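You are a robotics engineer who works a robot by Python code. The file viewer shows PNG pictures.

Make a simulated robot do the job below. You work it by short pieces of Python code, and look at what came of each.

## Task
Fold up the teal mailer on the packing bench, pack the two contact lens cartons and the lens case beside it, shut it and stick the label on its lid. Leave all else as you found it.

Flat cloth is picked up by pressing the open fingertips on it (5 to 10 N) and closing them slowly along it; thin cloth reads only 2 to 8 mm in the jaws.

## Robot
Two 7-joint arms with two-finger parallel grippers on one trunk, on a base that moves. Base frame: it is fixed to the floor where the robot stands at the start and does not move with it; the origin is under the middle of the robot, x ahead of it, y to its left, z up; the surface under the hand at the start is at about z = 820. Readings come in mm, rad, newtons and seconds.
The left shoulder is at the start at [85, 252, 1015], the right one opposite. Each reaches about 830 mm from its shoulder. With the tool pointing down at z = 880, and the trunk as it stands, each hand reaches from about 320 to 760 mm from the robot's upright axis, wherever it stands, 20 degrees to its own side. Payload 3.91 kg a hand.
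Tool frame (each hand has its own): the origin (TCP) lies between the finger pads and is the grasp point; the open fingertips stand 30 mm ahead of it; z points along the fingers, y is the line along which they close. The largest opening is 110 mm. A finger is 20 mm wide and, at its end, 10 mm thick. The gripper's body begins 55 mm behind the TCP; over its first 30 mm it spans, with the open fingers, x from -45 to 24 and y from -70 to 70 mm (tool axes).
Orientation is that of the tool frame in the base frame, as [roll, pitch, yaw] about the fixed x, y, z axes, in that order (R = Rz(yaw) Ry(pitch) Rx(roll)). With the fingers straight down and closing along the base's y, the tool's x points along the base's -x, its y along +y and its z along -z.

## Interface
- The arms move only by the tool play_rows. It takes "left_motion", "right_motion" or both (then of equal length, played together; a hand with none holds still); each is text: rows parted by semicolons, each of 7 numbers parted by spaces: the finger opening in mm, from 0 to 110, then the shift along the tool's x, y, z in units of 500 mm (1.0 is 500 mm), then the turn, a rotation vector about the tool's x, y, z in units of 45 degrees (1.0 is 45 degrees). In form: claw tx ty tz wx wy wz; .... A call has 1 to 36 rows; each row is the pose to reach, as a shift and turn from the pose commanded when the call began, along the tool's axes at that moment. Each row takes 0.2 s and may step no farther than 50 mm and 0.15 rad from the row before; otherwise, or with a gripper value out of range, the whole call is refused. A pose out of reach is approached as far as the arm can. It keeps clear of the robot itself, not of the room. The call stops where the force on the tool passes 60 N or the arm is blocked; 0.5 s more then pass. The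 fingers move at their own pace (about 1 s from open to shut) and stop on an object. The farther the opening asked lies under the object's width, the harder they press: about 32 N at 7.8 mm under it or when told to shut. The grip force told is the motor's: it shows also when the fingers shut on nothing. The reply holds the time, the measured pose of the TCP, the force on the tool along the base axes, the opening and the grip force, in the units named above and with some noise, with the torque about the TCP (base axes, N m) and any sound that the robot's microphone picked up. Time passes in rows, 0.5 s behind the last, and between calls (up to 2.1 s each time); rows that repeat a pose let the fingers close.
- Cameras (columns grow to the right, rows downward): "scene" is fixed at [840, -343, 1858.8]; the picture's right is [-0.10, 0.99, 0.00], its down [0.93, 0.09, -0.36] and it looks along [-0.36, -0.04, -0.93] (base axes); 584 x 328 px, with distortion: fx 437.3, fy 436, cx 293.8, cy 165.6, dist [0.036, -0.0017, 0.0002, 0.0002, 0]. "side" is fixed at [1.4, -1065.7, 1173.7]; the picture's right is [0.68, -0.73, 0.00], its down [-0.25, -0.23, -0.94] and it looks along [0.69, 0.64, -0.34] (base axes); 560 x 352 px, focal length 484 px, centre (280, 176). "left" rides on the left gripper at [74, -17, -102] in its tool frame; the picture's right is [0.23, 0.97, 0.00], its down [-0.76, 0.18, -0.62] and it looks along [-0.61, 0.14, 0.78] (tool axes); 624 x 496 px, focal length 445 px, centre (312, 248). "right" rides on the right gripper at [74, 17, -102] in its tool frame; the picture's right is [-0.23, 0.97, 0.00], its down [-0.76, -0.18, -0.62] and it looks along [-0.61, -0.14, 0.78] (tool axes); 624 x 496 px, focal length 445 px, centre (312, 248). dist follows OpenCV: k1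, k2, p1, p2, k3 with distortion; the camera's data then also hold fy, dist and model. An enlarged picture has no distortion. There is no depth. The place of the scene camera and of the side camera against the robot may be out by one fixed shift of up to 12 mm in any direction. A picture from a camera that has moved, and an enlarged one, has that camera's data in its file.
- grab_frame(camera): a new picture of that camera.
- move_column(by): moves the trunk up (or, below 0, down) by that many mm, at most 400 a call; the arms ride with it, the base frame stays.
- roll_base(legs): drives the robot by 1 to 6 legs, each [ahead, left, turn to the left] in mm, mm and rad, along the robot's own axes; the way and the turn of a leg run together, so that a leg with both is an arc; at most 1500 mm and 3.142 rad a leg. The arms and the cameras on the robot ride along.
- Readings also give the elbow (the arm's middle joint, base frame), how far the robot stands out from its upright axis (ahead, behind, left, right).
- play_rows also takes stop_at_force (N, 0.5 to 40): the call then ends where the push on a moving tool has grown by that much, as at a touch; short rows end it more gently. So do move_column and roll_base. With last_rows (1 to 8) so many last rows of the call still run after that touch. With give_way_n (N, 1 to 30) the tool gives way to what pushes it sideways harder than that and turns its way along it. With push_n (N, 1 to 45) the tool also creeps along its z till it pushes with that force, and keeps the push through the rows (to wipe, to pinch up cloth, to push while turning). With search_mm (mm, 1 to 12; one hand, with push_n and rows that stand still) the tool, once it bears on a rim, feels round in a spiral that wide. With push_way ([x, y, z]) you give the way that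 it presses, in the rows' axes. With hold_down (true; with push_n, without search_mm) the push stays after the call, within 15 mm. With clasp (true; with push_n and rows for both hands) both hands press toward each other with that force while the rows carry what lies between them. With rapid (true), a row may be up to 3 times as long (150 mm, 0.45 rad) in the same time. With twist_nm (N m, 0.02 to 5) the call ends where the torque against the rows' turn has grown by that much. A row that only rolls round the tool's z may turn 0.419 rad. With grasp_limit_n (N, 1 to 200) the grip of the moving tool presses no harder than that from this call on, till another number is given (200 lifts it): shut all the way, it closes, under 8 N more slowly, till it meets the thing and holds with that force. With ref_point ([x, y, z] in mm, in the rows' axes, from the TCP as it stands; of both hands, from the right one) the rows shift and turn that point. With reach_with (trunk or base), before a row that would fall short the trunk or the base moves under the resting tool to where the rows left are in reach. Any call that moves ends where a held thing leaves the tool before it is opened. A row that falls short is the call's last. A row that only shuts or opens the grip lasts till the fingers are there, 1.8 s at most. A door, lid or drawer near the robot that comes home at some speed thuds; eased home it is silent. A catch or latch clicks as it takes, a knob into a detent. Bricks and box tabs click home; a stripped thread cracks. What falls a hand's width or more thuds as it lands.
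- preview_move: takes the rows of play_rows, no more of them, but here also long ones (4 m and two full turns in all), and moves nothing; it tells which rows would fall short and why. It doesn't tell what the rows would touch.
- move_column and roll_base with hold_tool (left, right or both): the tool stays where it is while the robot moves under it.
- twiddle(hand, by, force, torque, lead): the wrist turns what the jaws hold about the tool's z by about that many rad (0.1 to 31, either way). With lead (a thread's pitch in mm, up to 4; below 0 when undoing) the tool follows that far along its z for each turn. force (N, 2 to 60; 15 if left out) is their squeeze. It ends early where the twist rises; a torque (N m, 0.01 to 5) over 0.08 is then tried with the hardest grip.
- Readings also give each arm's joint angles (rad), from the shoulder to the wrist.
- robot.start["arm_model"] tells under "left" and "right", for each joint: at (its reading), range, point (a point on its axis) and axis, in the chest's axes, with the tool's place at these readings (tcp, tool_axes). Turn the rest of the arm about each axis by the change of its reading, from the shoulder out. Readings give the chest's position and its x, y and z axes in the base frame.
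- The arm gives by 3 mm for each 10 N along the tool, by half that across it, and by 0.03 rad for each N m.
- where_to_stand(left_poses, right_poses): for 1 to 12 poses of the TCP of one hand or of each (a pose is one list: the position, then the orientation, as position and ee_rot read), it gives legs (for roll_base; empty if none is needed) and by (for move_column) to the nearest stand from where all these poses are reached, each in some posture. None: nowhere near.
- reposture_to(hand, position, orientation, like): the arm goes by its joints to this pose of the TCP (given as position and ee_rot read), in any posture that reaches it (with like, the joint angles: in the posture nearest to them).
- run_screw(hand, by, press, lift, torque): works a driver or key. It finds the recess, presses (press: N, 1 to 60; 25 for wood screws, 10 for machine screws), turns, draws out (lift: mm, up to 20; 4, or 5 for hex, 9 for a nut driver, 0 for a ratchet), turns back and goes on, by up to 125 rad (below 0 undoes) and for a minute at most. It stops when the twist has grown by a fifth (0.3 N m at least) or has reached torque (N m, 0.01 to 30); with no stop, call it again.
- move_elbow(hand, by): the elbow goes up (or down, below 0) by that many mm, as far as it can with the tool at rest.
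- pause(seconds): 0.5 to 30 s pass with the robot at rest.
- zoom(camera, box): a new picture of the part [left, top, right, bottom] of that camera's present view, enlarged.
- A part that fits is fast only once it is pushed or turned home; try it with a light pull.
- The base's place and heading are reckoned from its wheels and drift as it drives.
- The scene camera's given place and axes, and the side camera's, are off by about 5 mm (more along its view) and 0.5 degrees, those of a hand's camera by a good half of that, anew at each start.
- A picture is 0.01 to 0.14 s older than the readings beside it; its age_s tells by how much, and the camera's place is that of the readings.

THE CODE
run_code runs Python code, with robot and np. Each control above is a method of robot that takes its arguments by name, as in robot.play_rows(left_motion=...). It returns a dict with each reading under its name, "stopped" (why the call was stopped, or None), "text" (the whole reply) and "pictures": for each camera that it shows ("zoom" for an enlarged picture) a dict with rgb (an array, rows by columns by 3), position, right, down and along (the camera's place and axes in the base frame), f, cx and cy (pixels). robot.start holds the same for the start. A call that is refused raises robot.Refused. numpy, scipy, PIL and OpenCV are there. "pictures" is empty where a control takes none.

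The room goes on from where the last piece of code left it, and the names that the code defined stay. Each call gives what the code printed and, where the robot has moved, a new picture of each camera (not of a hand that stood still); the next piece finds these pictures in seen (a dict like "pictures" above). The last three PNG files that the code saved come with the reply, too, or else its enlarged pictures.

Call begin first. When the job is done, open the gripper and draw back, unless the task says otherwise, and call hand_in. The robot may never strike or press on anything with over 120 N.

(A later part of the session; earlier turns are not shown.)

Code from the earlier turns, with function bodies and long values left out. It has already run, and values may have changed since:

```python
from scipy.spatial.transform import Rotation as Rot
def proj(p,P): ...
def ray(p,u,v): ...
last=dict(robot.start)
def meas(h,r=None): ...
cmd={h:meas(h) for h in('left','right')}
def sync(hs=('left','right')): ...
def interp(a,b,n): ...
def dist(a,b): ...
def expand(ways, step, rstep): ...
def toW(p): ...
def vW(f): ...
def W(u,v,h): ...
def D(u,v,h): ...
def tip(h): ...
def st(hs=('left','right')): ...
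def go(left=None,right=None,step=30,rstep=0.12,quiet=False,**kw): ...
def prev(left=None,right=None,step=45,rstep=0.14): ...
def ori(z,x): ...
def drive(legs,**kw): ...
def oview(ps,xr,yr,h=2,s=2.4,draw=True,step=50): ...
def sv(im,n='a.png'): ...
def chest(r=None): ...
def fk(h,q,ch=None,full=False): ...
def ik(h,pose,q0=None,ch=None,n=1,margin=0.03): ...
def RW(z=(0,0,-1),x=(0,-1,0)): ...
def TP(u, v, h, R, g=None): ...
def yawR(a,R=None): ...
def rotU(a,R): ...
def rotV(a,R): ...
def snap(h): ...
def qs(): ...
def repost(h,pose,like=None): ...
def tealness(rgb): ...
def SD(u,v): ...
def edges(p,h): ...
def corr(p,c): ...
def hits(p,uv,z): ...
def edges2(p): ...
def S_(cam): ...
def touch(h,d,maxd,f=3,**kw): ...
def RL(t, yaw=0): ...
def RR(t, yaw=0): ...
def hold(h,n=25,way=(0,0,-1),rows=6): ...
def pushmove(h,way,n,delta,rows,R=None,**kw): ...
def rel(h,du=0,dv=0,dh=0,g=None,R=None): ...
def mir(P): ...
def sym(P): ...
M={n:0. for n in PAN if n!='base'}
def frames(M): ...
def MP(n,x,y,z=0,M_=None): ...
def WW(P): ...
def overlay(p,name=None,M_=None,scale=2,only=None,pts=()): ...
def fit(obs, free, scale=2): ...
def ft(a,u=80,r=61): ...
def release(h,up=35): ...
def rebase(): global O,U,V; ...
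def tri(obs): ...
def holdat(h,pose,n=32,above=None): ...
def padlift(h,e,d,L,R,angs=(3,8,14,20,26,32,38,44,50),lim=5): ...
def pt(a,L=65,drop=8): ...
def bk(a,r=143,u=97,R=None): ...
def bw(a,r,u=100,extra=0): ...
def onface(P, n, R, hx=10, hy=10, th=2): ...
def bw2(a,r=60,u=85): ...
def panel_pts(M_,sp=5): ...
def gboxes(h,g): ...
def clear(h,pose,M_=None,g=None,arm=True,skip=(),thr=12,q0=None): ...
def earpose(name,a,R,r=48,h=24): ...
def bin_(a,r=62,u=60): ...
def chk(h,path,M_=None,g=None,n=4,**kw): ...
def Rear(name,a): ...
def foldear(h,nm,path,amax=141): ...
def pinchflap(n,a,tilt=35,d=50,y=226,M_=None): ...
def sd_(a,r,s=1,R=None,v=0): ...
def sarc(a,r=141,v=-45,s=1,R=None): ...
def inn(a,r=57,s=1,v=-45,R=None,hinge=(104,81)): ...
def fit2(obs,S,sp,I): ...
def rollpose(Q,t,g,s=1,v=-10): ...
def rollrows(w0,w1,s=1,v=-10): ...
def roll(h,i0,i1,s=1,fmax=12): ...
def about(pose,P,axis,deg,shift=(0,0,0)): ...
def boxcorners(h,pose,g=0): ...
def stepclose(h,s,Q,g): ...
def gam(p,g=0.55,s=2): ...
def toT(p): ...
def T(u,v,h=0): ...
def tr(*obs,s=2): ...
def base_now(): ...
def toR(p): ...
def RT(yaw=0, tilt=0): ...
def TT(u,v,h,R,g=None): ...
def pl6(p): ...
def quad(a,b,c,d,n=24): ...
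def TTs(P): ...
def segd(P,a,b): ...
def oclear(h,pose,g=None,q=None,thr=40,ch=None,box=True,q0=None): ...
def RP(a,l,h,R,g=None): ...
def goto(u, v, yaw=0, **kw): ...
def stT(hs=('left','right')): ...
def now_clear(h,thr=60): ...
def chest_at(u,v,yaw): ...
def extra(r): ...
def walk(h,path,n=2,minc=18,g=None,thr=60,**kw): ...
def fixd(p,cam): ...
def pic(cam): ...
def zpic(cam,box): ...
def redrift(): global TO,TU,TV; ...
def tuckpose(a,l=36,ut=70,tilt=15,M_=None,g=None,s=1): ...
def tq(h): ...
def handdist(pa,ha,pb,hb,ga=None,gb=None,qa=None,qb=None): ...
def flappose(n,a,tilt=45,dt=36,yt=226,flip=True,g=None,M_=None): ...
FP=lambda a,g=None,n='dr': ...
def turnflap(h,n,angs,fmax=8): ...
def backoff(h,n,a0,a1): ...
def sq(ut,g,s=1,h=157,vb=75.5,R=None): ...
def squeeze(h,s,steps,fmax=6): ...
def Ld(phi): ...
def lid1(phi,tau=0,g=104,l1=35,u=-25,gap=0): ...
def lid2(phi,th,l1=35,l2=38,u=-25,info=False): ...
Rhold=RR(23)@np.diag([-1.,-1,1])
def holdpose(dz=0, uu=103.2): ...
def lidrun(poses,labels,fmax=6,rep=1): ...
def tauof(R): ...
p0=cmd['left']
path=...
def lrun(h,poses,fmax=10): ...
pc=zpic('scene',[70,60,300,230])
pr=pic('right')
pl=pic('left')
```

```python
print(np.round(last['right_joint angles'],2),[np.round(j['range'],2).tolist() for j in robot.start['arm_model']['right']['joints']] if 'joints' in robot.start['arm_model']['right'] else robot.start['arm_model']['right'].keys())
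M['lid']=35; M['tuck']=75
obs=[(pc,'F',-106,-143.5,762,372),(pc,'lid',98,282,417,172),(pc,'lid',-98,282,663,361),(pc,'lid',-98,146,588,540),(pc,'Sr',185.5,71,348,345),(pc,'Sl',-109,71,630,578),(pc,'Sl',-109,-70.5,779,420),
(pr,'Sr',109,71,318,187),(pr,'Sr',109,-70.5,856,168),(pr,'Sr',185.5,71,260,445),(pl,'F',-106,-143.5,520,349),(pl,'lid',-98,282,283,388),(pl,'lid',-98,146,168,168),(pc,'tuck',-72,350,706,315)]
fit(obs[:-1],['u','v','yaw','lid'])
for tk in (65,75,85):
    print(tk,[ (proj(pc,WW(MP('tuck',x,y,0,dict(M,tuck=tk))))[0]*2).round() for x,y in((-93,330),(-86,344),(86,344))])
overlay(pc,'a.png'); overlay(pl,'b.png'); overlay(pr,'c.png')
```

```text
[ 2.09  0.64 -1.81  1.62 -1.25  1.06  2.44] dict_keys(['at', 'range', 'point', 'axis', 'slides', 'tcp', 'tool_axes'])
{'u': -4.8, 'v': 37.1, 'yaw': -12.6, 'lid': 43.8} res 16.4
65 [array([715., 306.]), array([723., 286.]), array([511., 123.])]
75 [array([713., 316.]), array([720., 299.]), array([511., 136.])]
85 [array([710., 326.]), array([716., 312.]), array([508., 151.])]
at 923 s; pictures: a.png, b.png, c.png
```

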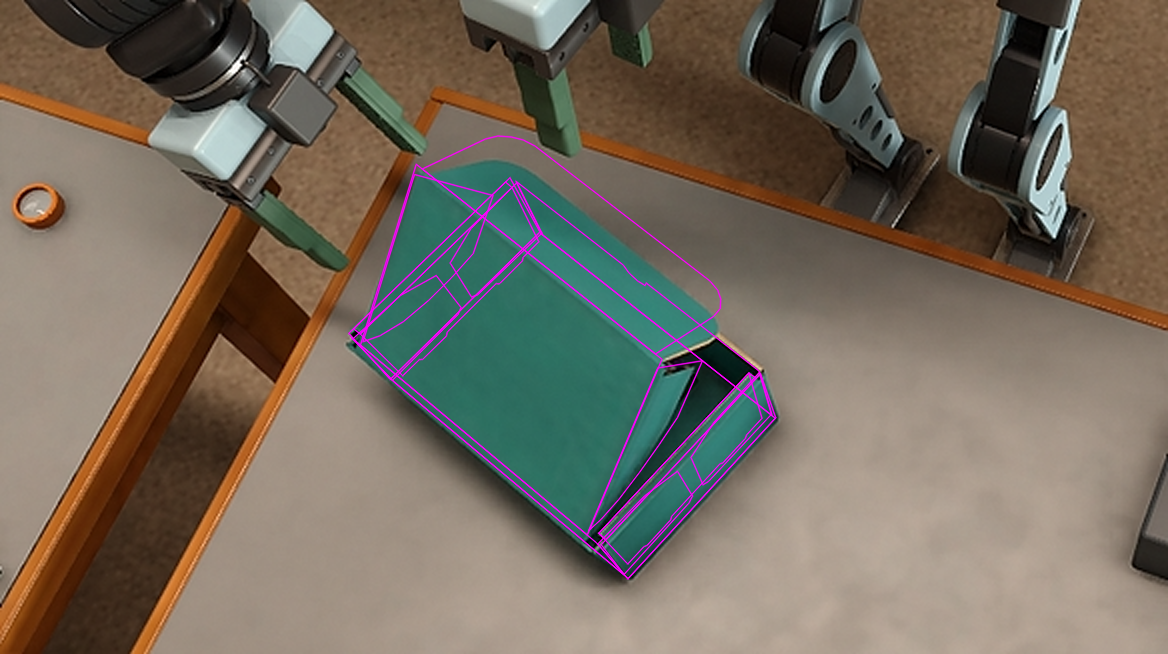

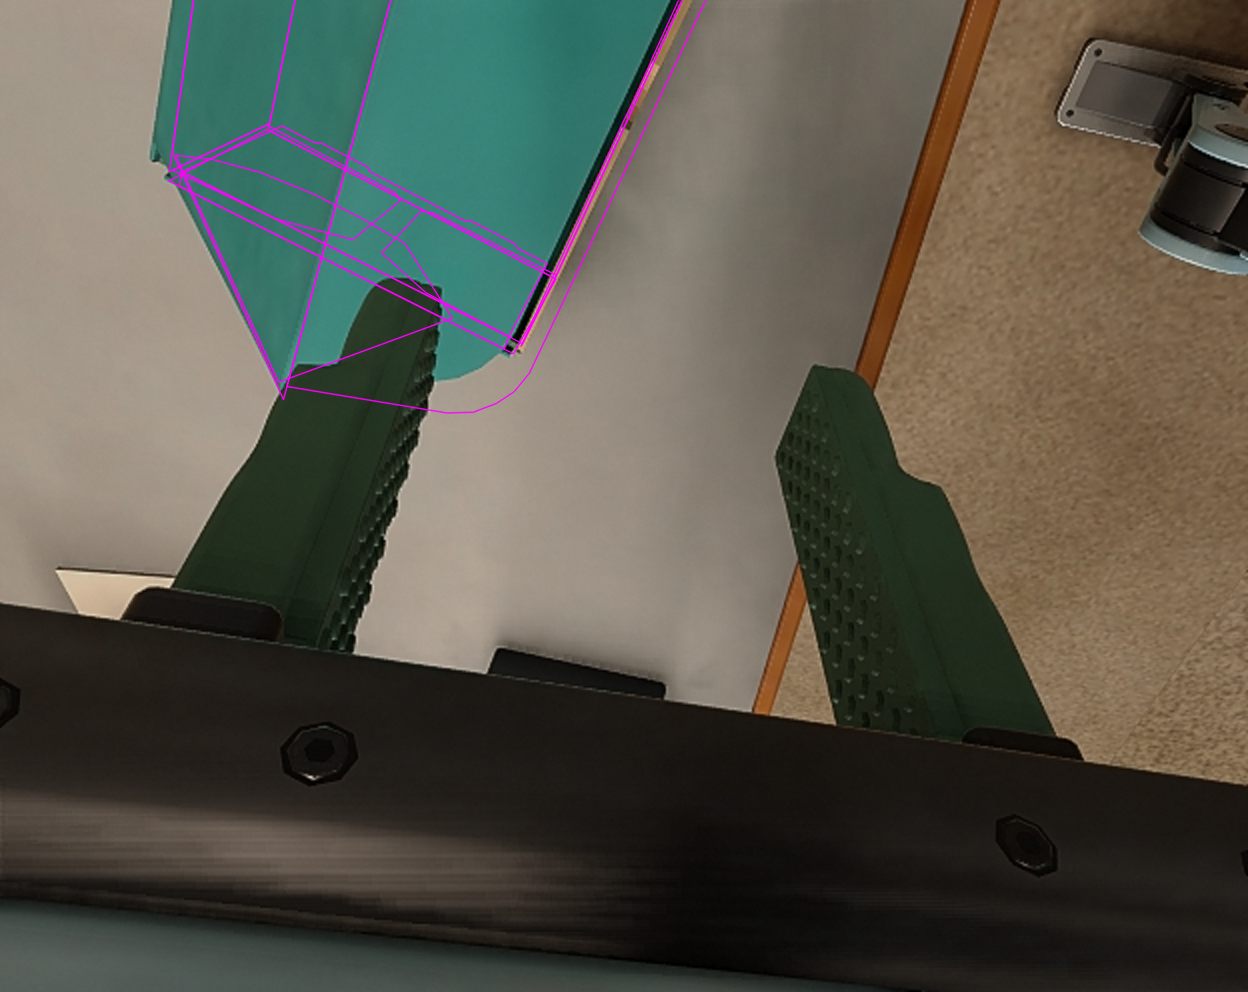

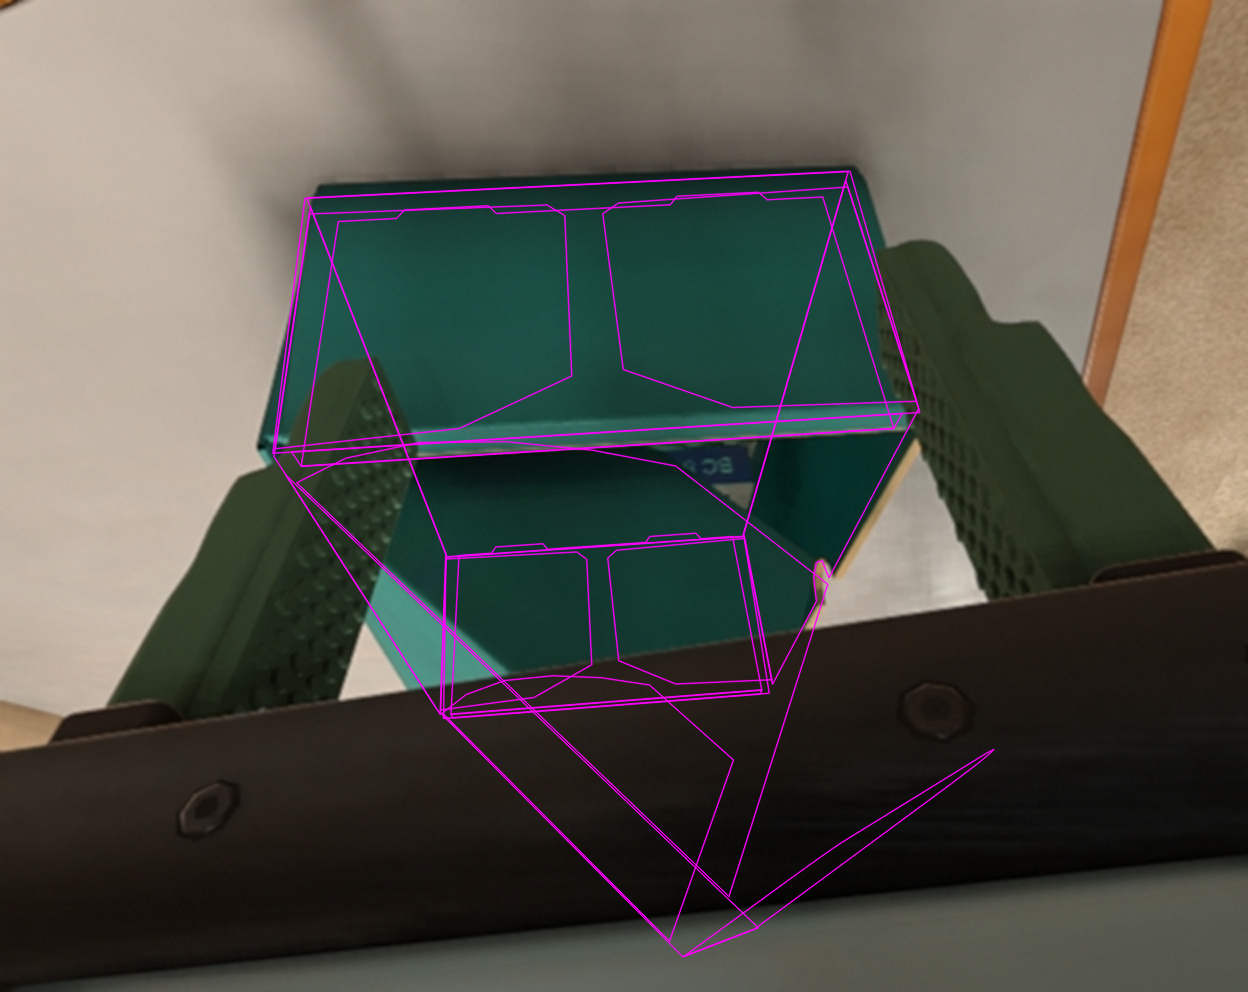

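```python
sync()
fit(obs[:-1],['u','v','yaw','lid','B'])
M['tuck']=92
o1=overlay(pc,None); o2=overlay(pl,None)
sv(o1[100:600,300:820],'a.png'); sv(o2[:500,100:800],'b.png')
print(np.round(robot.start['arm_model']['left']['range'],2), np.round(robot.start['arm_model']['right']['range'],2))
```

```text
{'u': -5.0, 'v': 36.7, 'yaw': -12.4, 'lid': 46.0, 'B': 87.4} res 17.4
[[-1.15  2.97]
 [-0.4   2.57]
 [-2.57  2.57]
 [ 0.03  2.51]
 [-2.86  2.86]
 [-2.01  2.01]
 [-3.    3.  ]] [[-1.15  2.97]
 [-0.4   2.57]
 [-2.57  2.57]
 [ 0.03  2.51]
 [-2.86  2.86]
 [-2.01  2.01]
 [-3.    3.  ]]
at 923 s; pictures: a.png, b.png
```

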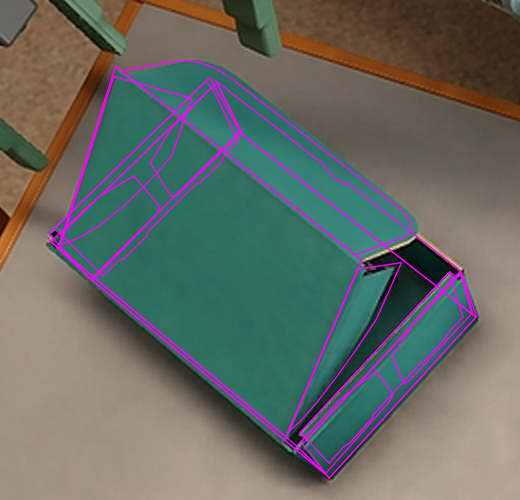

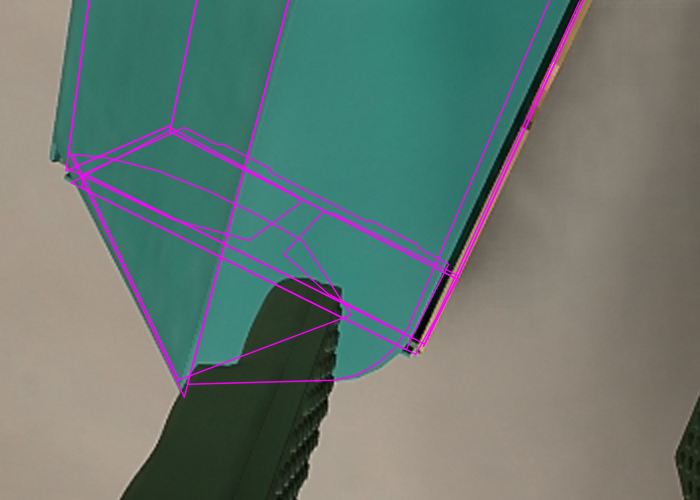

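```python
M['tuck']=90; yw=M['yaw']
Rhold_old=Rhold.copy()
Rhold=Rot.from_euler('z',yw,degrees=True).as_matrix()@Rhold
rebase(); print(M, vW(Rhold[:,2]).round(2), vW(Rhold[:,0]).round(2))
print('box T',toT(W(0,0,0)).round(), 'robot',toR(W(0,0,0)).round())
s=ik('right',holdpose(0)[:2]); print('hold',np.round(s[0][0],2), clear('right',holdpose(10)))
def flip(p): return (p[0],p[1]@np.diag([-1,-1,1.]))+tuple(p[2:])
for tilt in (0,10,25,40):
  for fl in (0,1):
    print('tilt',tilt,'flip',fl)
    for a in (90,55,20):
        p=tuckpose(a,l=48,ut=68,tilt=tilt,g=16,s=-1)
        if fl: p=flip(p)
        s=ik('left',p[:2],n=8)
        if not s: print('  ',a,'noIK'); continue
        q=s[0][0]; _,_,pts,_=fk('left',q,full=True)
        print('  ',a,np.round(q,2),'wristT',toT(pts[5]).round(),'camx',vW(p[1][:,0]).round(1),clear('left',p,dict(M,tuck=a),q0=q,thr=6,skip=(('tip','tuck'),('fin','tuck'))))
```

```text
{'F': 88.5, 'B': 87.35941301784732, 'lid': 45.978286109156095, 'tuck': 90, 'eFr': 90, 'eBr': 90, 'Sr': 90, 'spr': 90, 'Ir': 90, 'dr': 97, 'eFl': 90, 'eBl': 90, 'Sl': 90, 'spl': 90, 'Il': 90, 'dl': 98, 'u': 0.0, 'v': 0.0, 'yaw': 0.0, 'h': 2.3} [-0.39  0.   -0.92] [ 0.92  0.   -0.39]
box T [-194.  182.    0.] robot [573.  38.   0.]
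hold [ 2.1   0.54 -1.86  1.63 -1.36  0.94  2.78] [(5.2, 'tipB', 'dr'), (8.1, 'tipB', 'lid'), (8.8, 'tipA', 'spr'), (8.8, 'tipB', 'spr'), (9.3, 'tipA', 'Sr')]
tilt 0 flip 0
   90 [ 2.02  0.64 -2.25  1.24 -2.7  -1.33 -1.4 ] wristT [-483.  228.  144.] camx [ 0.  -0.7 -0.7] [(-1.6, 'finA', 'dl'), (2.6, 'tipA', 'dl')]
   55 [ 1.07  0.39 -0.27  1.35 -1.06  1.61 -2.97] wristT [-487.  216.  170.] camx [-0.  -1.  -0.1] []
   20 [ 1.49  0.77 -1.15  1.37 -0.36  1.25 -2.71] wristT [-486.  221.  198.] camx [-0.  -0.9  0.4] []
tilt 0 flip 1
   90 [ 1.59  0.73 -1.46  1.24 -0.16  1.27 -1.03] wristT [-483.  228.  144.] camx [-0.   0.7  0.7] [(-1.6, 'finB', 'dl'), (2.6, 'tipB', 'dl')]
   55 [ 1.7   0.8  -1.59  1.35 -0.06  1.22 -0.44] wristT [-487.  216.  170.] camx [0.  1.  0.1] []
   20 [ 1.85  0.8  -1.74  1.37  0.06  1.21  0.15] wristT [-486.  221.  198.] camx [ 0.   0.9 -0.4] []
tilt 10 flip 0
   90 [ 1.77  0.77 -1.87  1.33 -2.83 -1.18 -1.35] wristT [-490.  200.  117.] camx [ 0.2 -0.7 -0.7] [(0.3, 'finA', 'dl'), (3.8, 'tipA', 'dl')]
   55 [ 2.18  0.74 -2.41  1.52 -2.48 -1.13 -0.95] wristT [-497.  180.  164.] camx [ 0.2 -1.  -0.1] []
   20 [ 1.49  0.88 -1.17  1.56 -0.4   1.01 -2.65] wristT [-494.  188.  215.] camx [ 0.2 -0.9  0.4] []
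tilt 10 flip 1
   90 [ 1.47  0.78 -1.37  1.33 -0.07  1.15 -1.1 ] wristT [-490.  200.  117.] camx [-0.2  0.7  0.7] [(0.3, 'finB', 'dl'), (3.8, 'tipB', 'dl')]
   55 [ 1.62  0.9  -1.52  1.52 -0.02  0.99 -0.47] wristT [-497.  180.  164.] camx [-0.2  1.   0.1] []
   20 [ 1.86  0.91 -1.71  1.56 -0.    0.96  0.2 ] wristT [-494.  188.  215.] camx [-0.2  0.9 -0.4] []
tilt 25 flip 0
   90 [ 1.45  0.84 -1.5   1.45 -2.82 -1.02 -1.41] wristT [-487.  157.   80.] camx [ 0.4 -0.7 -0.6] [(3.1, 'finA', 'dl'), (5.8, 'tipA', 'dl')]
   55 [ 1.75  1.01 -1.77  1.76 -2.73 -0.69 -0.85] wristT [-499.  123.  156.] camx [ 0.4 -0.9 -0.1] []
   20 [ 1.54  1.02 -1.24  1.81 -0.55  0.65 -2.48] wristT [-494.  136.  240.] camx [ 0.4 -0.8  0.4] []
tilt 25 flip 1
   90 [ 1.25  0.8  -1.19  1.45  0.06  0.99 -1.24] wristT [-487.  157.   80.] camx [-0.4  0.7  0.6] [(3.1, 'finB', 'dl'), (5.8, 'tipB', 'dl')]
   55 [ 1.43  1.01 -1.35  1.76  0.04  0.65 -0.57] wristT [-499.  123.  156.] camx [-0.4  0.9  0.1] []
   20 [ 1.88  1.04 -1.69  1.81 -0.15  0.58  0.34] wristT [-494.  136.  240.] camx [-0.4  0.8 -0.4] []
tilt 40 flip 0
   90 [ 1.08  0.79 -1.1   1.55 -2.83 -0.88 -1.49] wristT [-470.  113.   47.] camx [ 0.6 -0.6 -0.5] [(5.1, 'finA', 'dl')]
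   55 [ 1.19  1.04 -1.14  1.96 -2.83 -0.32 -0.9 ] wristT [-486.   67.  149.] camx [ 0.6 -0.8 -0.1] []
   20 [ 2.56  0.9  -2.53  2.04 -2.03 -0.34 -0.72] wristT [-480.   85.  261.] camx [ 0.6 -0.7  0.3] []
tilt 40 flip 1
   90 [ 0.97  0.74 -0.93  1.55  0.14  0.86 -1.37] wristT [-470.  113.   47.] camx [-0.6  0.6  0.5] [(5.1, 'finB', 'dl')]
   55 [ 1.05  1.   -0.96  1.96 -0.03  0.3  -0.6 ] wristT [-486.   67.  149.] camx [-0.6  0.8  0.1] []
   20 [ 2.03  1.1  -1.83  2.04 -0.52  0.19  0.74] wristT [-480.   85.  261.] camx [-0.6  0.7 -0.3] []
at 923 s; pictures: none, as the robot has not moved
```

```python
chk('right',[holdpose(25,125),holdpose(12,106)],thr=8)
r=go(right=[holdpose(25,125),holdpose(12,106)],step=10)
pr=pic('right'); overlay(pr,'a.png',only=['Sr','spr','Ir','dr','lid'])
```

```text
 seg 1 [(7.8, 'tipB', 'dr')]
r tip [113.4  -1.5  88. ] F [ 1.  -0.2 -0.8] open 79.8 gf 0.2 err 2.6 0.003
at 925 s; pictures: scene, right, side, a.png
```

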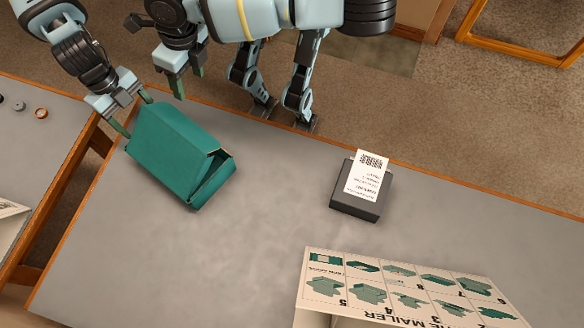

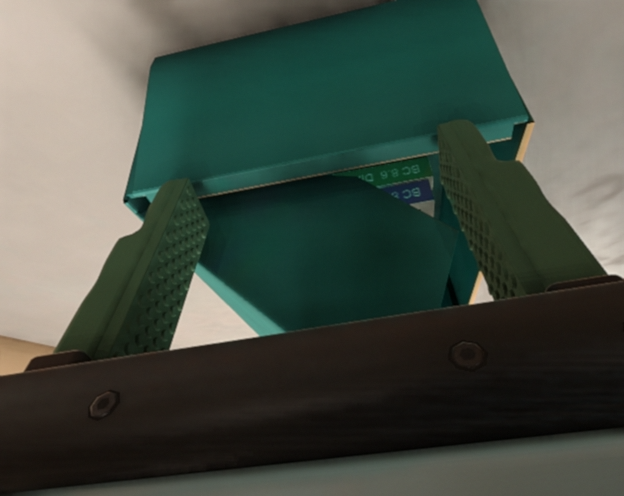

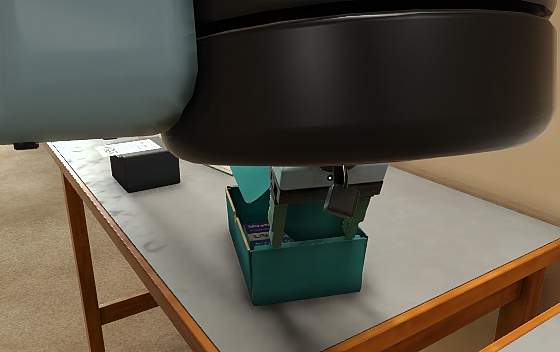

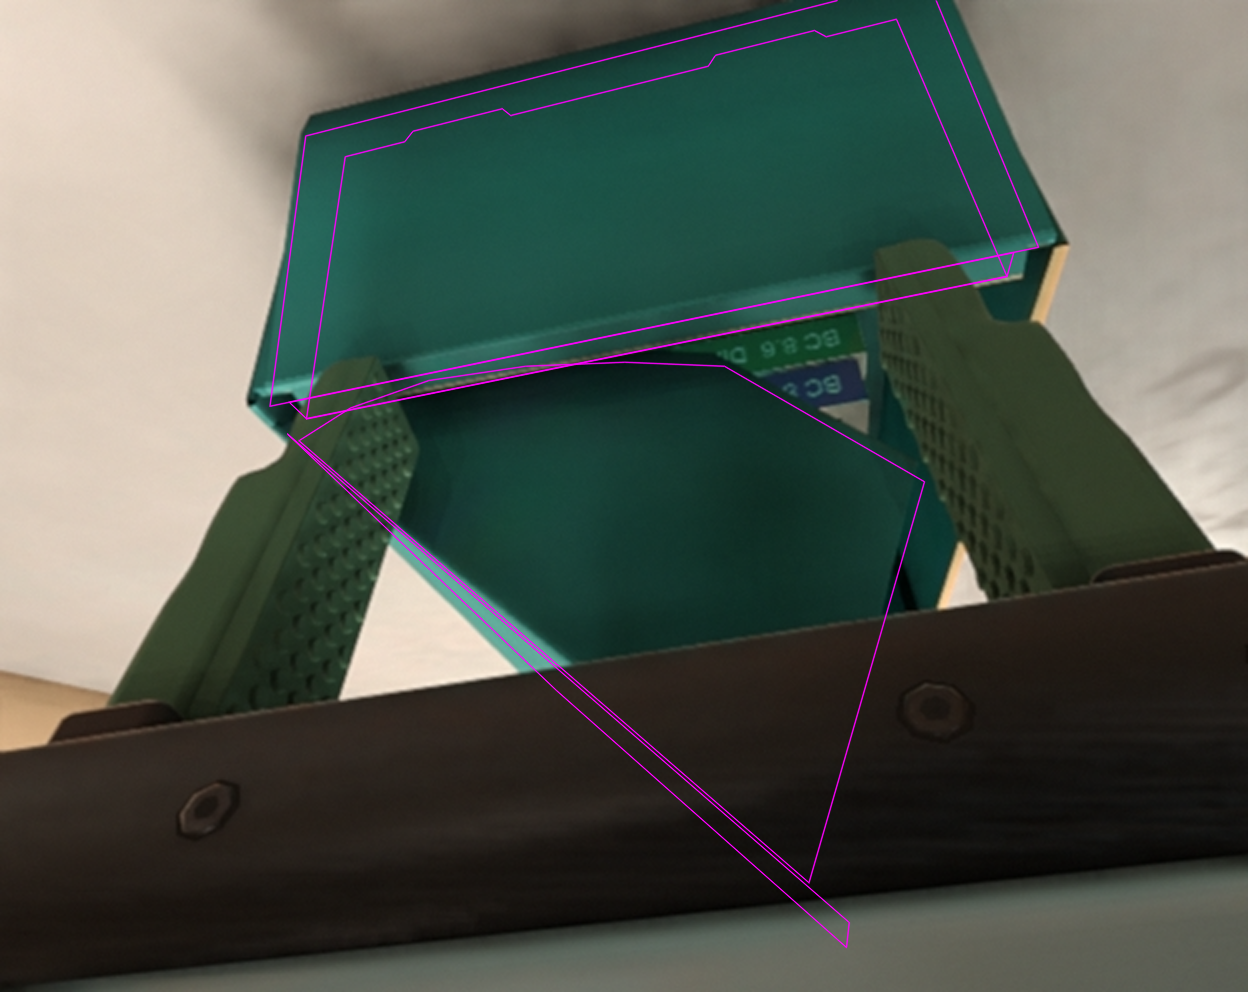

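```python
sync(['right'])
r=go(right=[holdpose(6,103.7)],step=5)
r=touch('right',D(0,0,-1),14,f=4)
print(vW(last['right_ft_torque']).round(2))
```

```text
r tip [113.5   0.8  84.1] F [-0.4 -0.1  1. ] open 79.8 gf 0.0 err 1.0 0.003
  >> ["stopped in row 5 (right hand): the force on the tool changed by as much as was asked; the commanded pose now lies on the row's line, as far along as the tool got"]
STOPPED stopped in row 5 (right hand): the force on the tool changed by as much as was asked; the commanded pose now lies on the row's line, as far along as the tool got
r tip [113.6   2.   74.7] F [0.4 0.  1.3] open 79.8 gf 0.0 err 0.0 0.000
[0.07 0.03 0.  ]
at 927 s; pictures: scene, right, side
```

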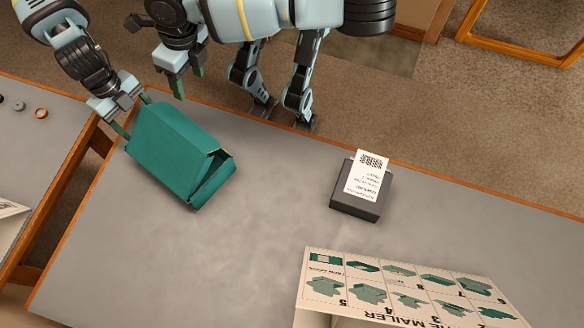

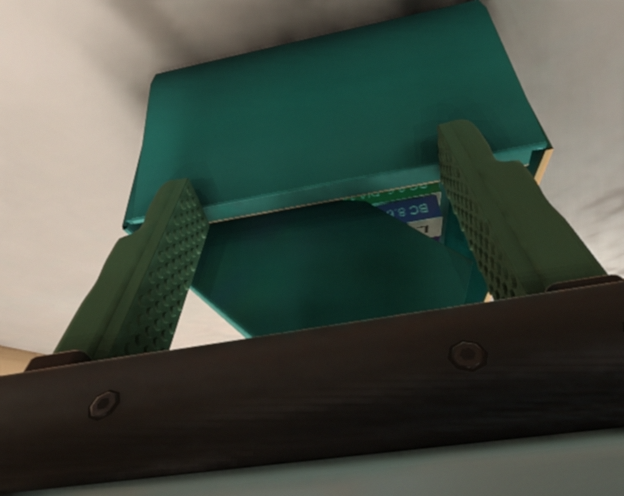

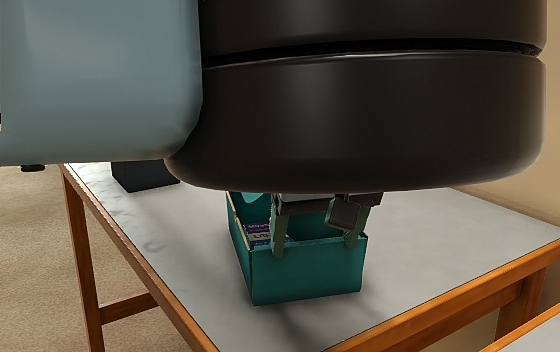

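```python
for dz in (3,2,2):
    r=go(right=[rel('right',0,0,-dz)]*2,step=3); print(vW(last['right_ft_torque']).round(2))
    if last['right_force'][2]>13: break
def tp2(a,l=50,ut=68,tilt=8,g=24,off=0,M_=None):
    m=dict(M_ or M,tuck=a); R,t=frames(m)['tuck']; p=flip(tuckpose(a,l=l,ut=ut,tilt=tilt,g=g,s=-1,M_=m))
    return (p[0]-D(*(R[:,2]*off)),p[1],g)
pre=tp2(90,ut=135,off=4)
path=[TP(-110,-110,250,yawR(0,RL(25)),40),TP(-150,-90,210,ori(D(0.85,0.2,-0.5),D(0,0.5,0.8)),30),pre]
q=np.array(last['left_joint angles']); cur=cmd['left']
for w in path+[tp2(90,off=4),tp2(55),tp2(15)]:
    for p in interp(cur,w[:2],3):
        s=ik('left',p,q0=q)
        if not s: print('noIK'); continue
        q=s[0][0]; print(toW(p[0]+30*p[1][:,2]).round(),np.round(q,2),oclear('left',p+(w[2],),q=q,thr=60)[:4])
    cur=w[:2]
```

```text
r tip [113.3   2.   74.5] F [ 1.  -1.4  4.8] open 79.7 gf 0.0 err 2.7 0.003
[ 0.07  0.09 -0.02]
r tip [113.5   2.1  74.3] F [-0.3 -1.3  9.7] open 79.7 gf 0.0 err 4.5 0.008
[ 0.03  0.16 -0.04]
r tip [112.3   0.7  75. ] F [-0.9 -1.  10.2] open 79.7 gf 0.1 err 7.4 0.010
[0.03 0.16 0.  ]
[-36. -99. 249.] [ 2.53  0.56 -1.83  1.82 -1.17  1.32 -0.44] []
[ -73. -104.  249.] [ 2.46  0.72 -1.79  1.8  -1.08  1.32 -0.68] []
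[-110. -110.  250.] [ 2.39  0.84 -1.74  1.73 -0.96  1.37 -0.92] []
[-122. -105.  236.] [ 2.29  0.93 -1.74  1.7  -0.83  1.27 -0.85] []
[-135.  -98.  223.] [ 2.19  1.02 -1.73  1.68 -0.7   1.15 -0.79] []
[-150.  -90.  210.] [ 2.08  1.1  -1.72  1.67 -0.54  1.02 -0.75] []
[-143.  -80.  188.] [ 1.91  1.04 -1.67  1.53 -0.31  1.08 -0.94] []
[-138.  -69.  166.] [ 1.76  0.95 -1.62  1.37 -0.11  1.2  -1.08] [(49, 'tipB', 'box')]
[-134.  -59.  145.] [ 1.62  0.83 -1.58  1.17  0.05  1.36 -1.16] [(23, 'fore', 'disp'), (42, 'tipB', 'box'), (59, 'fore', 'card')]
[-112.  -59.  145.] [ 1.62  0.82 -1.58  1.23  0.06  1.3  -1.16] [(21, 'tipB', 'box'), (25, 'fore', 'disp')]
[-90. -59. 145.] [ 1.61  0.81 -1.58  1.28  0.06  1.23 -1.17] [(4, 'tipB', 'box'), (26, 'fore', 'disp')]
[-68. -59. 145.] [ 1.61  0.79 -1.58  1.33  0.06  1.17 -1.18] [(2, 'finB', 'box'), (33, 'fore', 'disp')]
[-68. -62. 153.] [ 1.66  0.83 -1.63  1.39  0.08  1.12 -0.98] [(-2, 'tipB', 'box'), (43, 'fore', 'disp')]
[-68. -65. 161.] [ 1.71  0.85 -1.68  1.44  0.1   1.08 -0.78] [(-3, 'tipB', 'box'), (54, 'fore', 'disp')]
[-68. -69. 169.] [ 1.78  0.88 -1.74  1.49  0.12  1.04 -0.57] [(3, 'finB', 'box')]
[-68. -66. 180.] [ 1.86  0.88 -1.81  1.51  0.14  1.02 -0.33] [(12, 'finB', 'box')]
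[-68. -63. 191.] [ 1.94  0.88 -1.87  1.52  0.15  1.02 -0.08] [(22, 'finB', 'box')]
[-68. -61. 203.] [ 2.02  0.86 -1.94  1.51  0.17  1.03  0.17] [(32, 'tipB', 'box')]
at 928 s; pictures: scene, side
```

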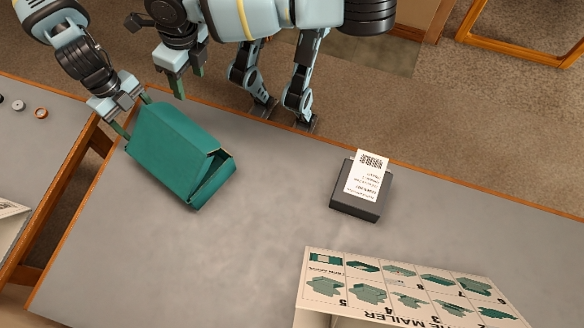

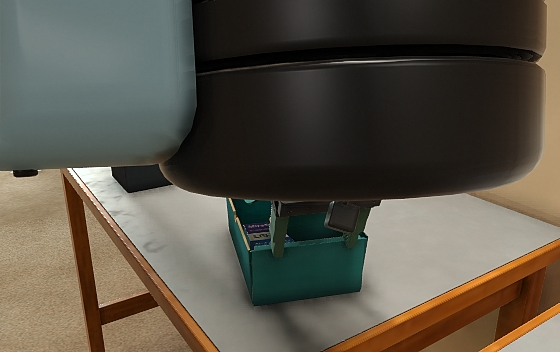

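```python
r=go(right=[rel('right',0,0,-1.5)]*2,step=3)
pre=tp2(90,ut=118,off=4,tilt=2)
path=[TP(-110,-110,250,yawR(0,RL(25)),40),TP(-150,-90,210,ori(D(0.85,0.2,-0.5),D(0,0.5,0.8)),30),pre]
walk('left',path,n=3,minc=18)
st()
pl=pic('left'); overlay(pl,'a.png',only=['tuck','dl','lid','F'])
```

```text
r tip [112.    0.7  75. ] F [-0.2  0.5 11.8] open 79.7 gf 0.1 err 8.8 0.012
[-261.   96.  250.] elbow [-590.  -14.  477.] [ 0.4 -0.6 -0.1] []
[-299.  105.  250.] elbow [-638.  -23.  443.] [0.1 0.9 0. ] []
[-335.  114.  251.] elbow [-669.  -36.  419.] [0.5 0.  0. ] []
[-346.  122.  237.] elbow [-696.  -49.  391.] [ 0.1 -0.6 -0.1] []
[-355.  133.  223.] elbow [-717.  -66.  364.] [ 0.   0.5 -0.3] []
[-367.  143.  211.] elbow [-735.  -82.  343.] [ 0.2 -0.2  0.5] []
[-350.  151.  189.] elbow [-716.  -65.  313.] [-0.7  0.5 -0.4] [(59, 'tipB', 'box')]
[-335.  157.  165.] elbow [-691.  -46.  281.] [ 0.  -0.3  0.4] [(35, 'tipB', 'box')]
[-324.  164.  146.] elbow [-656.  -31.  245.] [ 0.5 -0.4  0.2] [(24, 'tipB', 'box'), (38, 'fore', 'disp')]
l tip [-115.8  -60.8  145.8] F [0.1 0.6 0.2] open 23.7 gf 0.0 err 2.5 0.008
r tip [111.9   0.7  74.7] F [ 0.7 -0.3 13.2] open 79.6 gf 0.1 err 8.5 0.013
at 937 s; pictures: scene, left, side, a.png
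```

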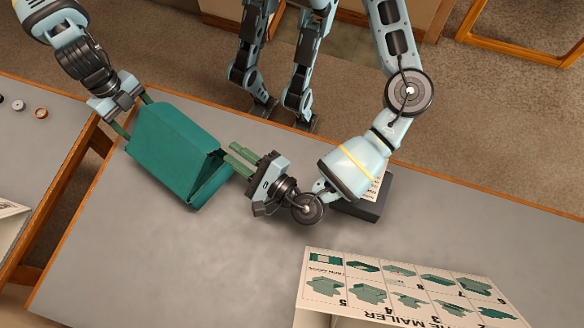

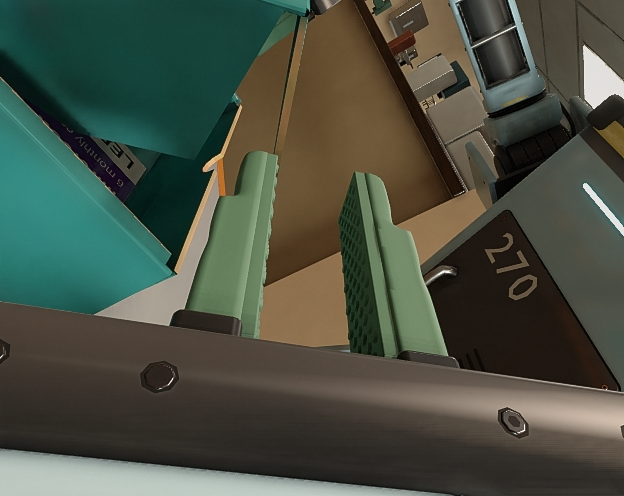

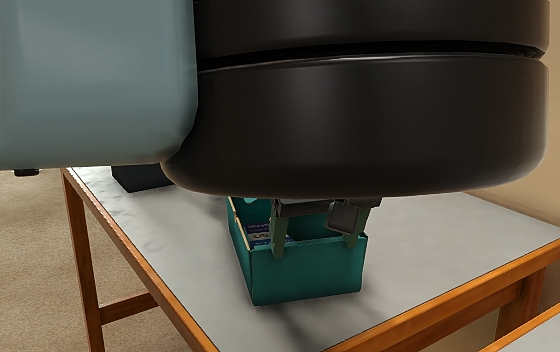

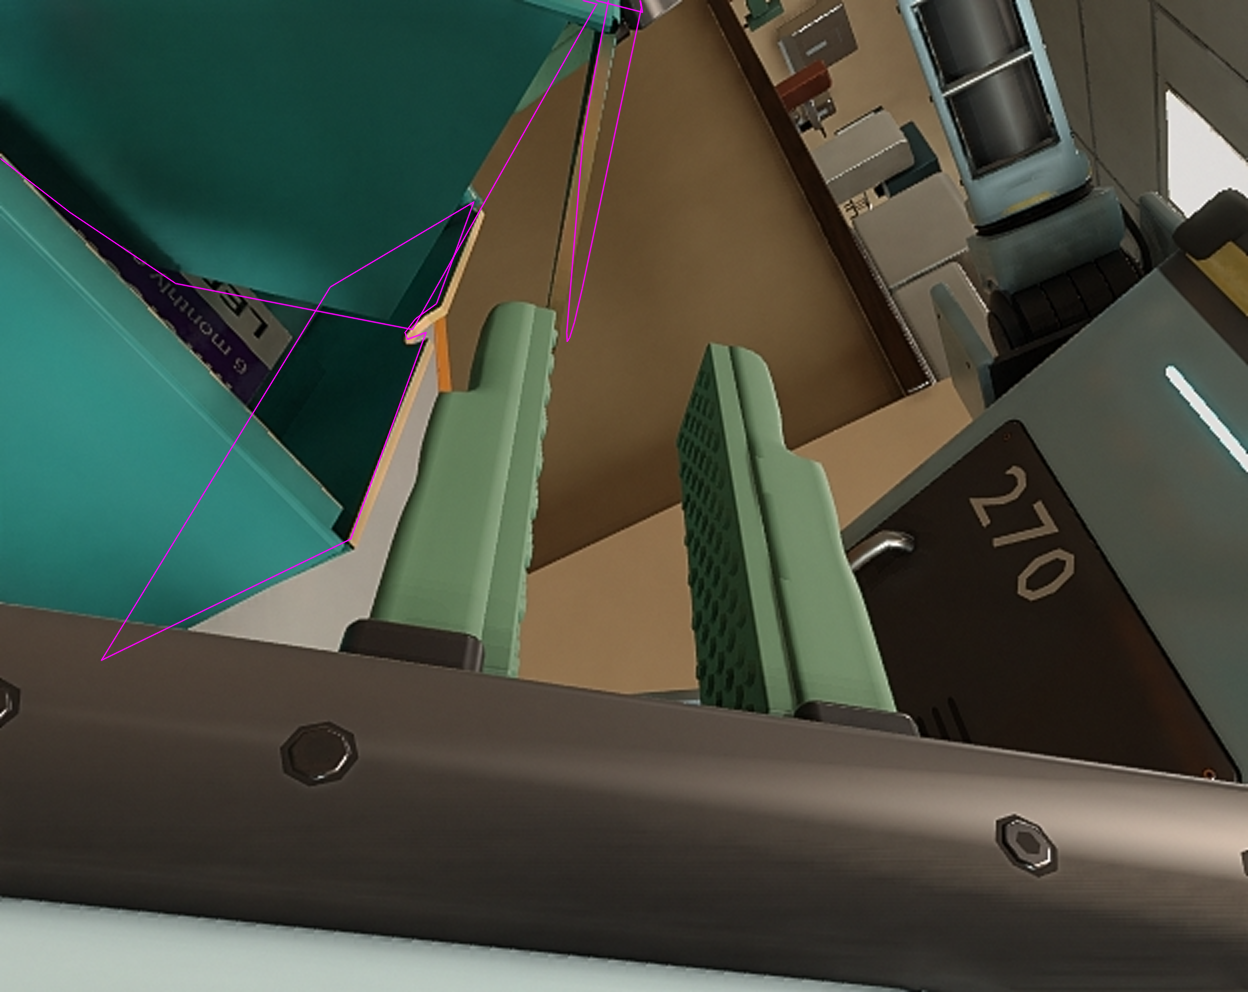

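```python
M['lid']+=1.7
lrun('left',[tp2(90,ut=105,off=2,tilt=2,g=22),tp2(90,ut=88,off=2,tilt=2,g=22),tp2(90,ut=68,off=2,tilt=2,g=22)],fmax=4)
pl=pic('left'); overlay(pl,'a.png',only=['tuck','dl','lid','F'])
```

```text
[-102.6  -62.3  140. ] tau 134.5 F [ 0.2  0.  -0.6] 21.9 [ 1.65  0.78 -1.58  1.19 -0.04  1.34 -1.15] | other [ 0.8 -0.1 13.4]
[-87.  -62.4 139.6] tau 134.5 F [-0.3 -0.2  0. ] 21.9 [ 1.64  0.77 -1.57  1.23 -0.04  1.29 -1.14] | other [-0.1 -0.4 12.7]
[-65.5 -61.  140.1] tau 134.5 F [-0.2 -0.9 -0.2] 21.9 [ 1.63  0.76 -1.57  1.27 -0.05  1.23 -1.14] | other [ 0.5 -0.2 12.9]
at 941 s; pictures: scene, left, side, a.png
```

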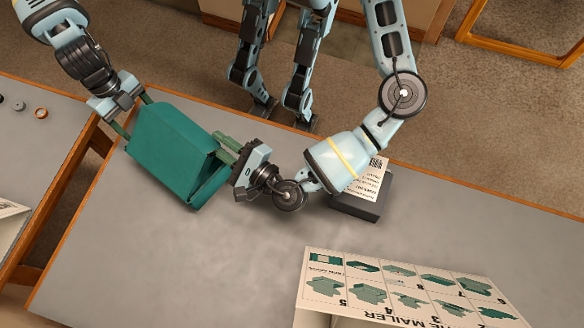

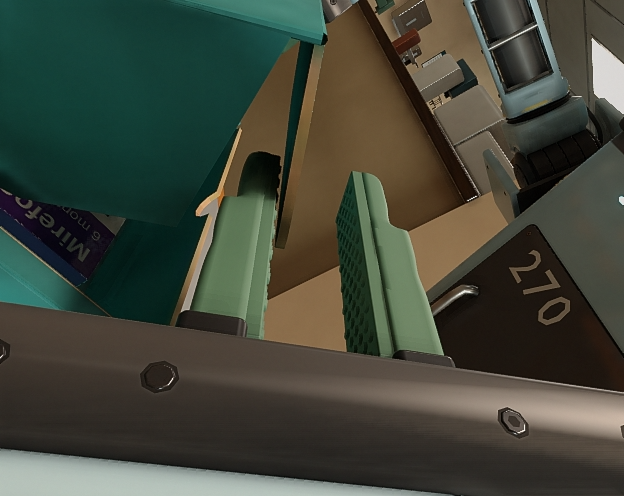

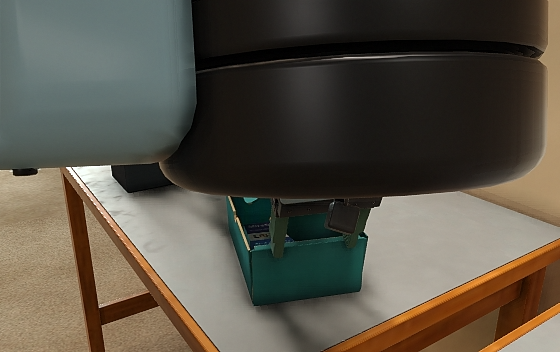

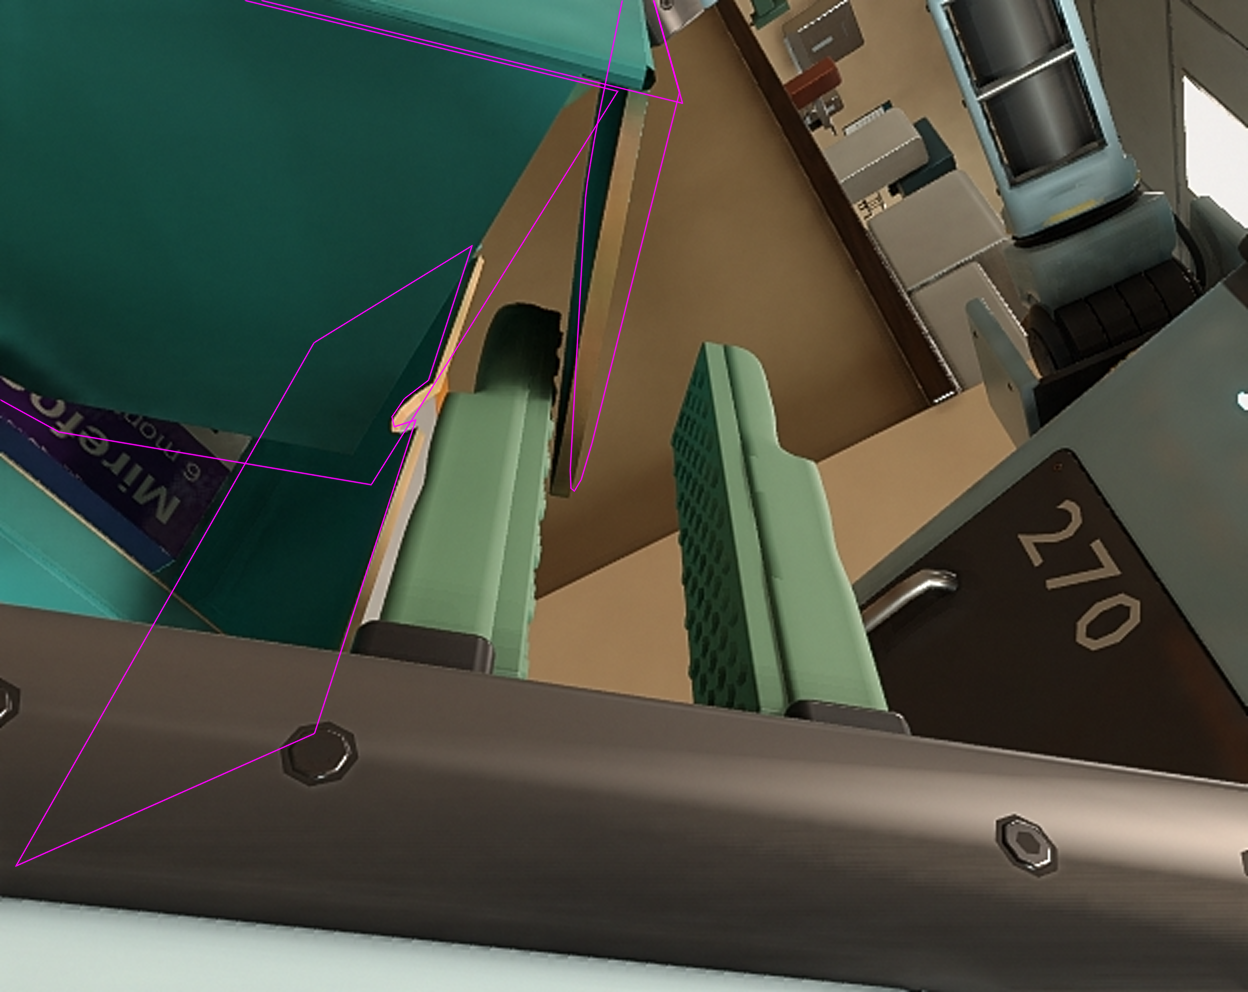

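```python
def hitu(p,px,py,u):
    o=toW(p['position']); d=vW(ray(p,px/2,py/2)); return o+d*(u-o[0])/d[0]
cr=hitu(pl,640,84,-97); tt=hitu(pl,560,494,-80)
print('crease',cr.round(1),'model',MP('lid',-98,282,-1).round(1),'tuck tip',tt.round(1),MP('tuck',-80,348,-1).round(1))
al=(tt-cr)*[0,1,1]; print(np.linalg.norm(al),np.degrees(np.arctan2(-al[1],al[2])))
al/=np.linalg.norm(al)
p0=tp2(90,ut=68,off=0,tilt=2,g=5); c=cr+al*50; c[0]=-68
p0=TP(*c,p0[1],5)
print(c.round(1))
lrun('left',[p0[:2]+(12,),p0],fmax=6)
```

```text
crease [-97.  -18.2 169.9] model [-97.4 -21.4 173.5] tuck tip [-80.  -68.3 124.4] [-79.5 -69.2 127.1]
67.63562100385315 132.2706436832096
[-68.  -55.2 136.3]
[-67.8 -57.1 135.4] tau 136.9 F [ 0.7 -0.6  0.3] 11.8 [ 1.63  0.74 -1.57  1.25 -0.05  1.25 -1.14] | other [-0.1 -0.5 12.9]
[-67.7 -56.4 135.9] tau 136.9 F [0.4 0.6 0. ] 5.7 [ 1.63  0.74 -1.57  1.24 -0.05  1.25 -1.14] | other [ 1.1  0.2 12.4]
at 942 s; pictures: scene, left, side
```

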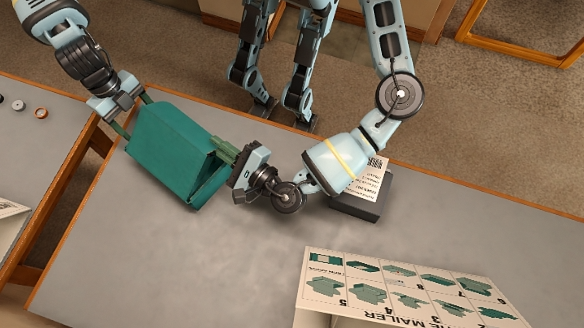

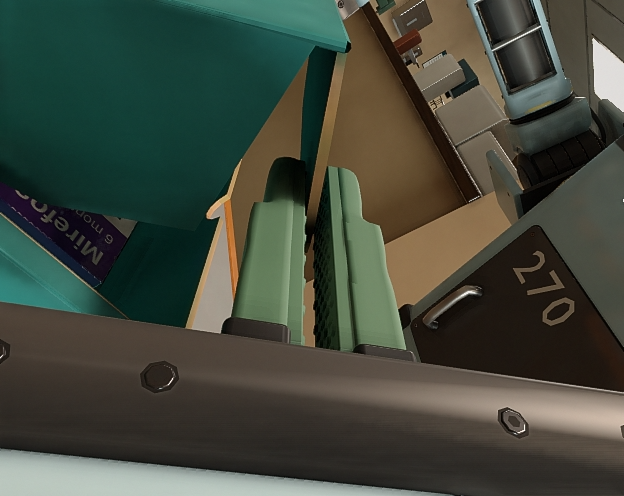

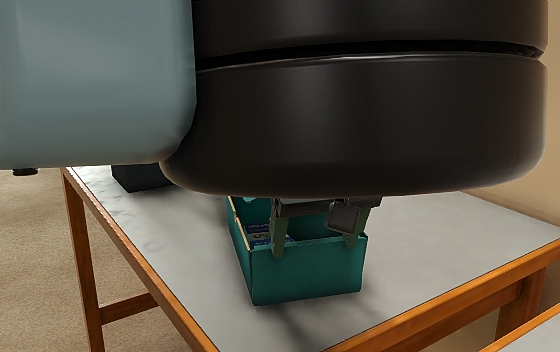

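```python
CR=(0,cr[1],cr[2])
def roll_t(angs,fmax=7):
    for a in angs:
        p=about(p0,CR,(1,0,0),-a)+(5,)
        r=go(left=p,step=6,rstep=0.06,quiet=True)
        print(a,tip('left').round(1),'F',vW(last['left_force']).round(1),'T',vW(last['left_ft_torque']).round(2),last['left_opening'],last['left_finger_force'],'| hold',vW(last['right_force']).round(1))
        if r['stopped'] or np.linalg.norm(last['left_force'])>fmax: return False
    return True
roll_t([12,24,36,48])
pl=pic('left')
```

```text
12 [-66.7 -62.5 145.8] F [-0.1  0.   0. ] T [-0.01  0.02  0.03] 5.8 0.1 | hold [ 0.3 -0.2 12.8]
24 [-66.6 -68.1 154.1] F [-0.1 -1.4 -0.9] T [ 0.04 -0.05  0.  ] 5.7 0.6 | hold [ 1.2 -0.3 13.2]
36 [-66.  -70.9 165.7] F [ 0.4  0.  -0.1] T [-0.03  0.03 -0.02] 5.7 0.1 | hold [ 0.4  0.  13.1]
48 [-66.  -71.1 175.4] F [ 0.5  0.2 -0.3] T [ 0.   -0.02  0.04] 5.7 0.5 | hold [ 0.3 -0.4 13.5]
at 946 s; pictures: scene, left, side
```

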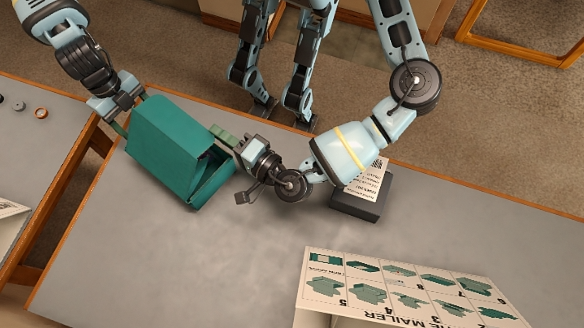

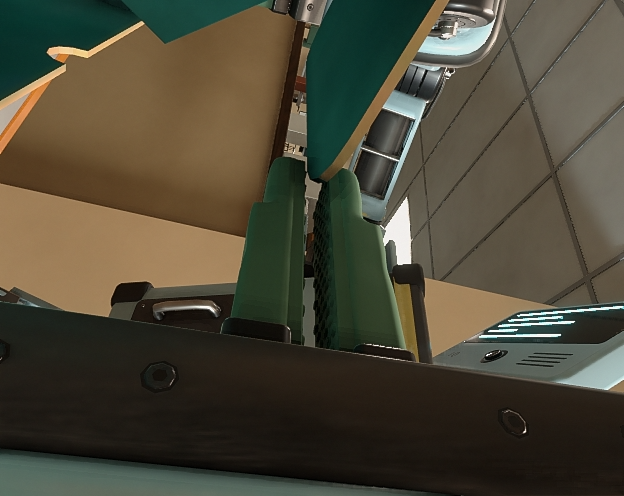

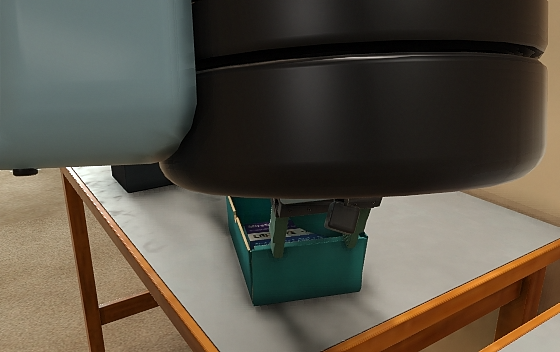

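```python
for a,g in ((40,9),(28,11),(14,12),(0,12)):
    p=about(p0,CR,(1,0,0),-a)+(g,)
    r=go(left=p,step=6,rstep=0.06,quiet=True)
    print(a,tip('left').round(1),'F',vW(last['left_force']).round(1),last['left_opening'])
    if np.linalg.norm(last['left_force'])>5: break
pl=pic('left'); sv(gam(pl,0.7,2),'a.png')
```

```text
40 [-66.1 -70.2 168.2] F [-0.7 -0.3 -0.3] 9.8
28 [-66.9 -70.1 158.3] F [ 0.7  0.6 -0.2] 10.6
14 [-65.7 -65.7 146.6] F [ 0.6 -1.   0.4] 11.7
0 [-66.  -56.7 136.2] F [ 1.  -0.1  0.1] 11.7
at 952 s; pictures: scene, left, side, a.png
```

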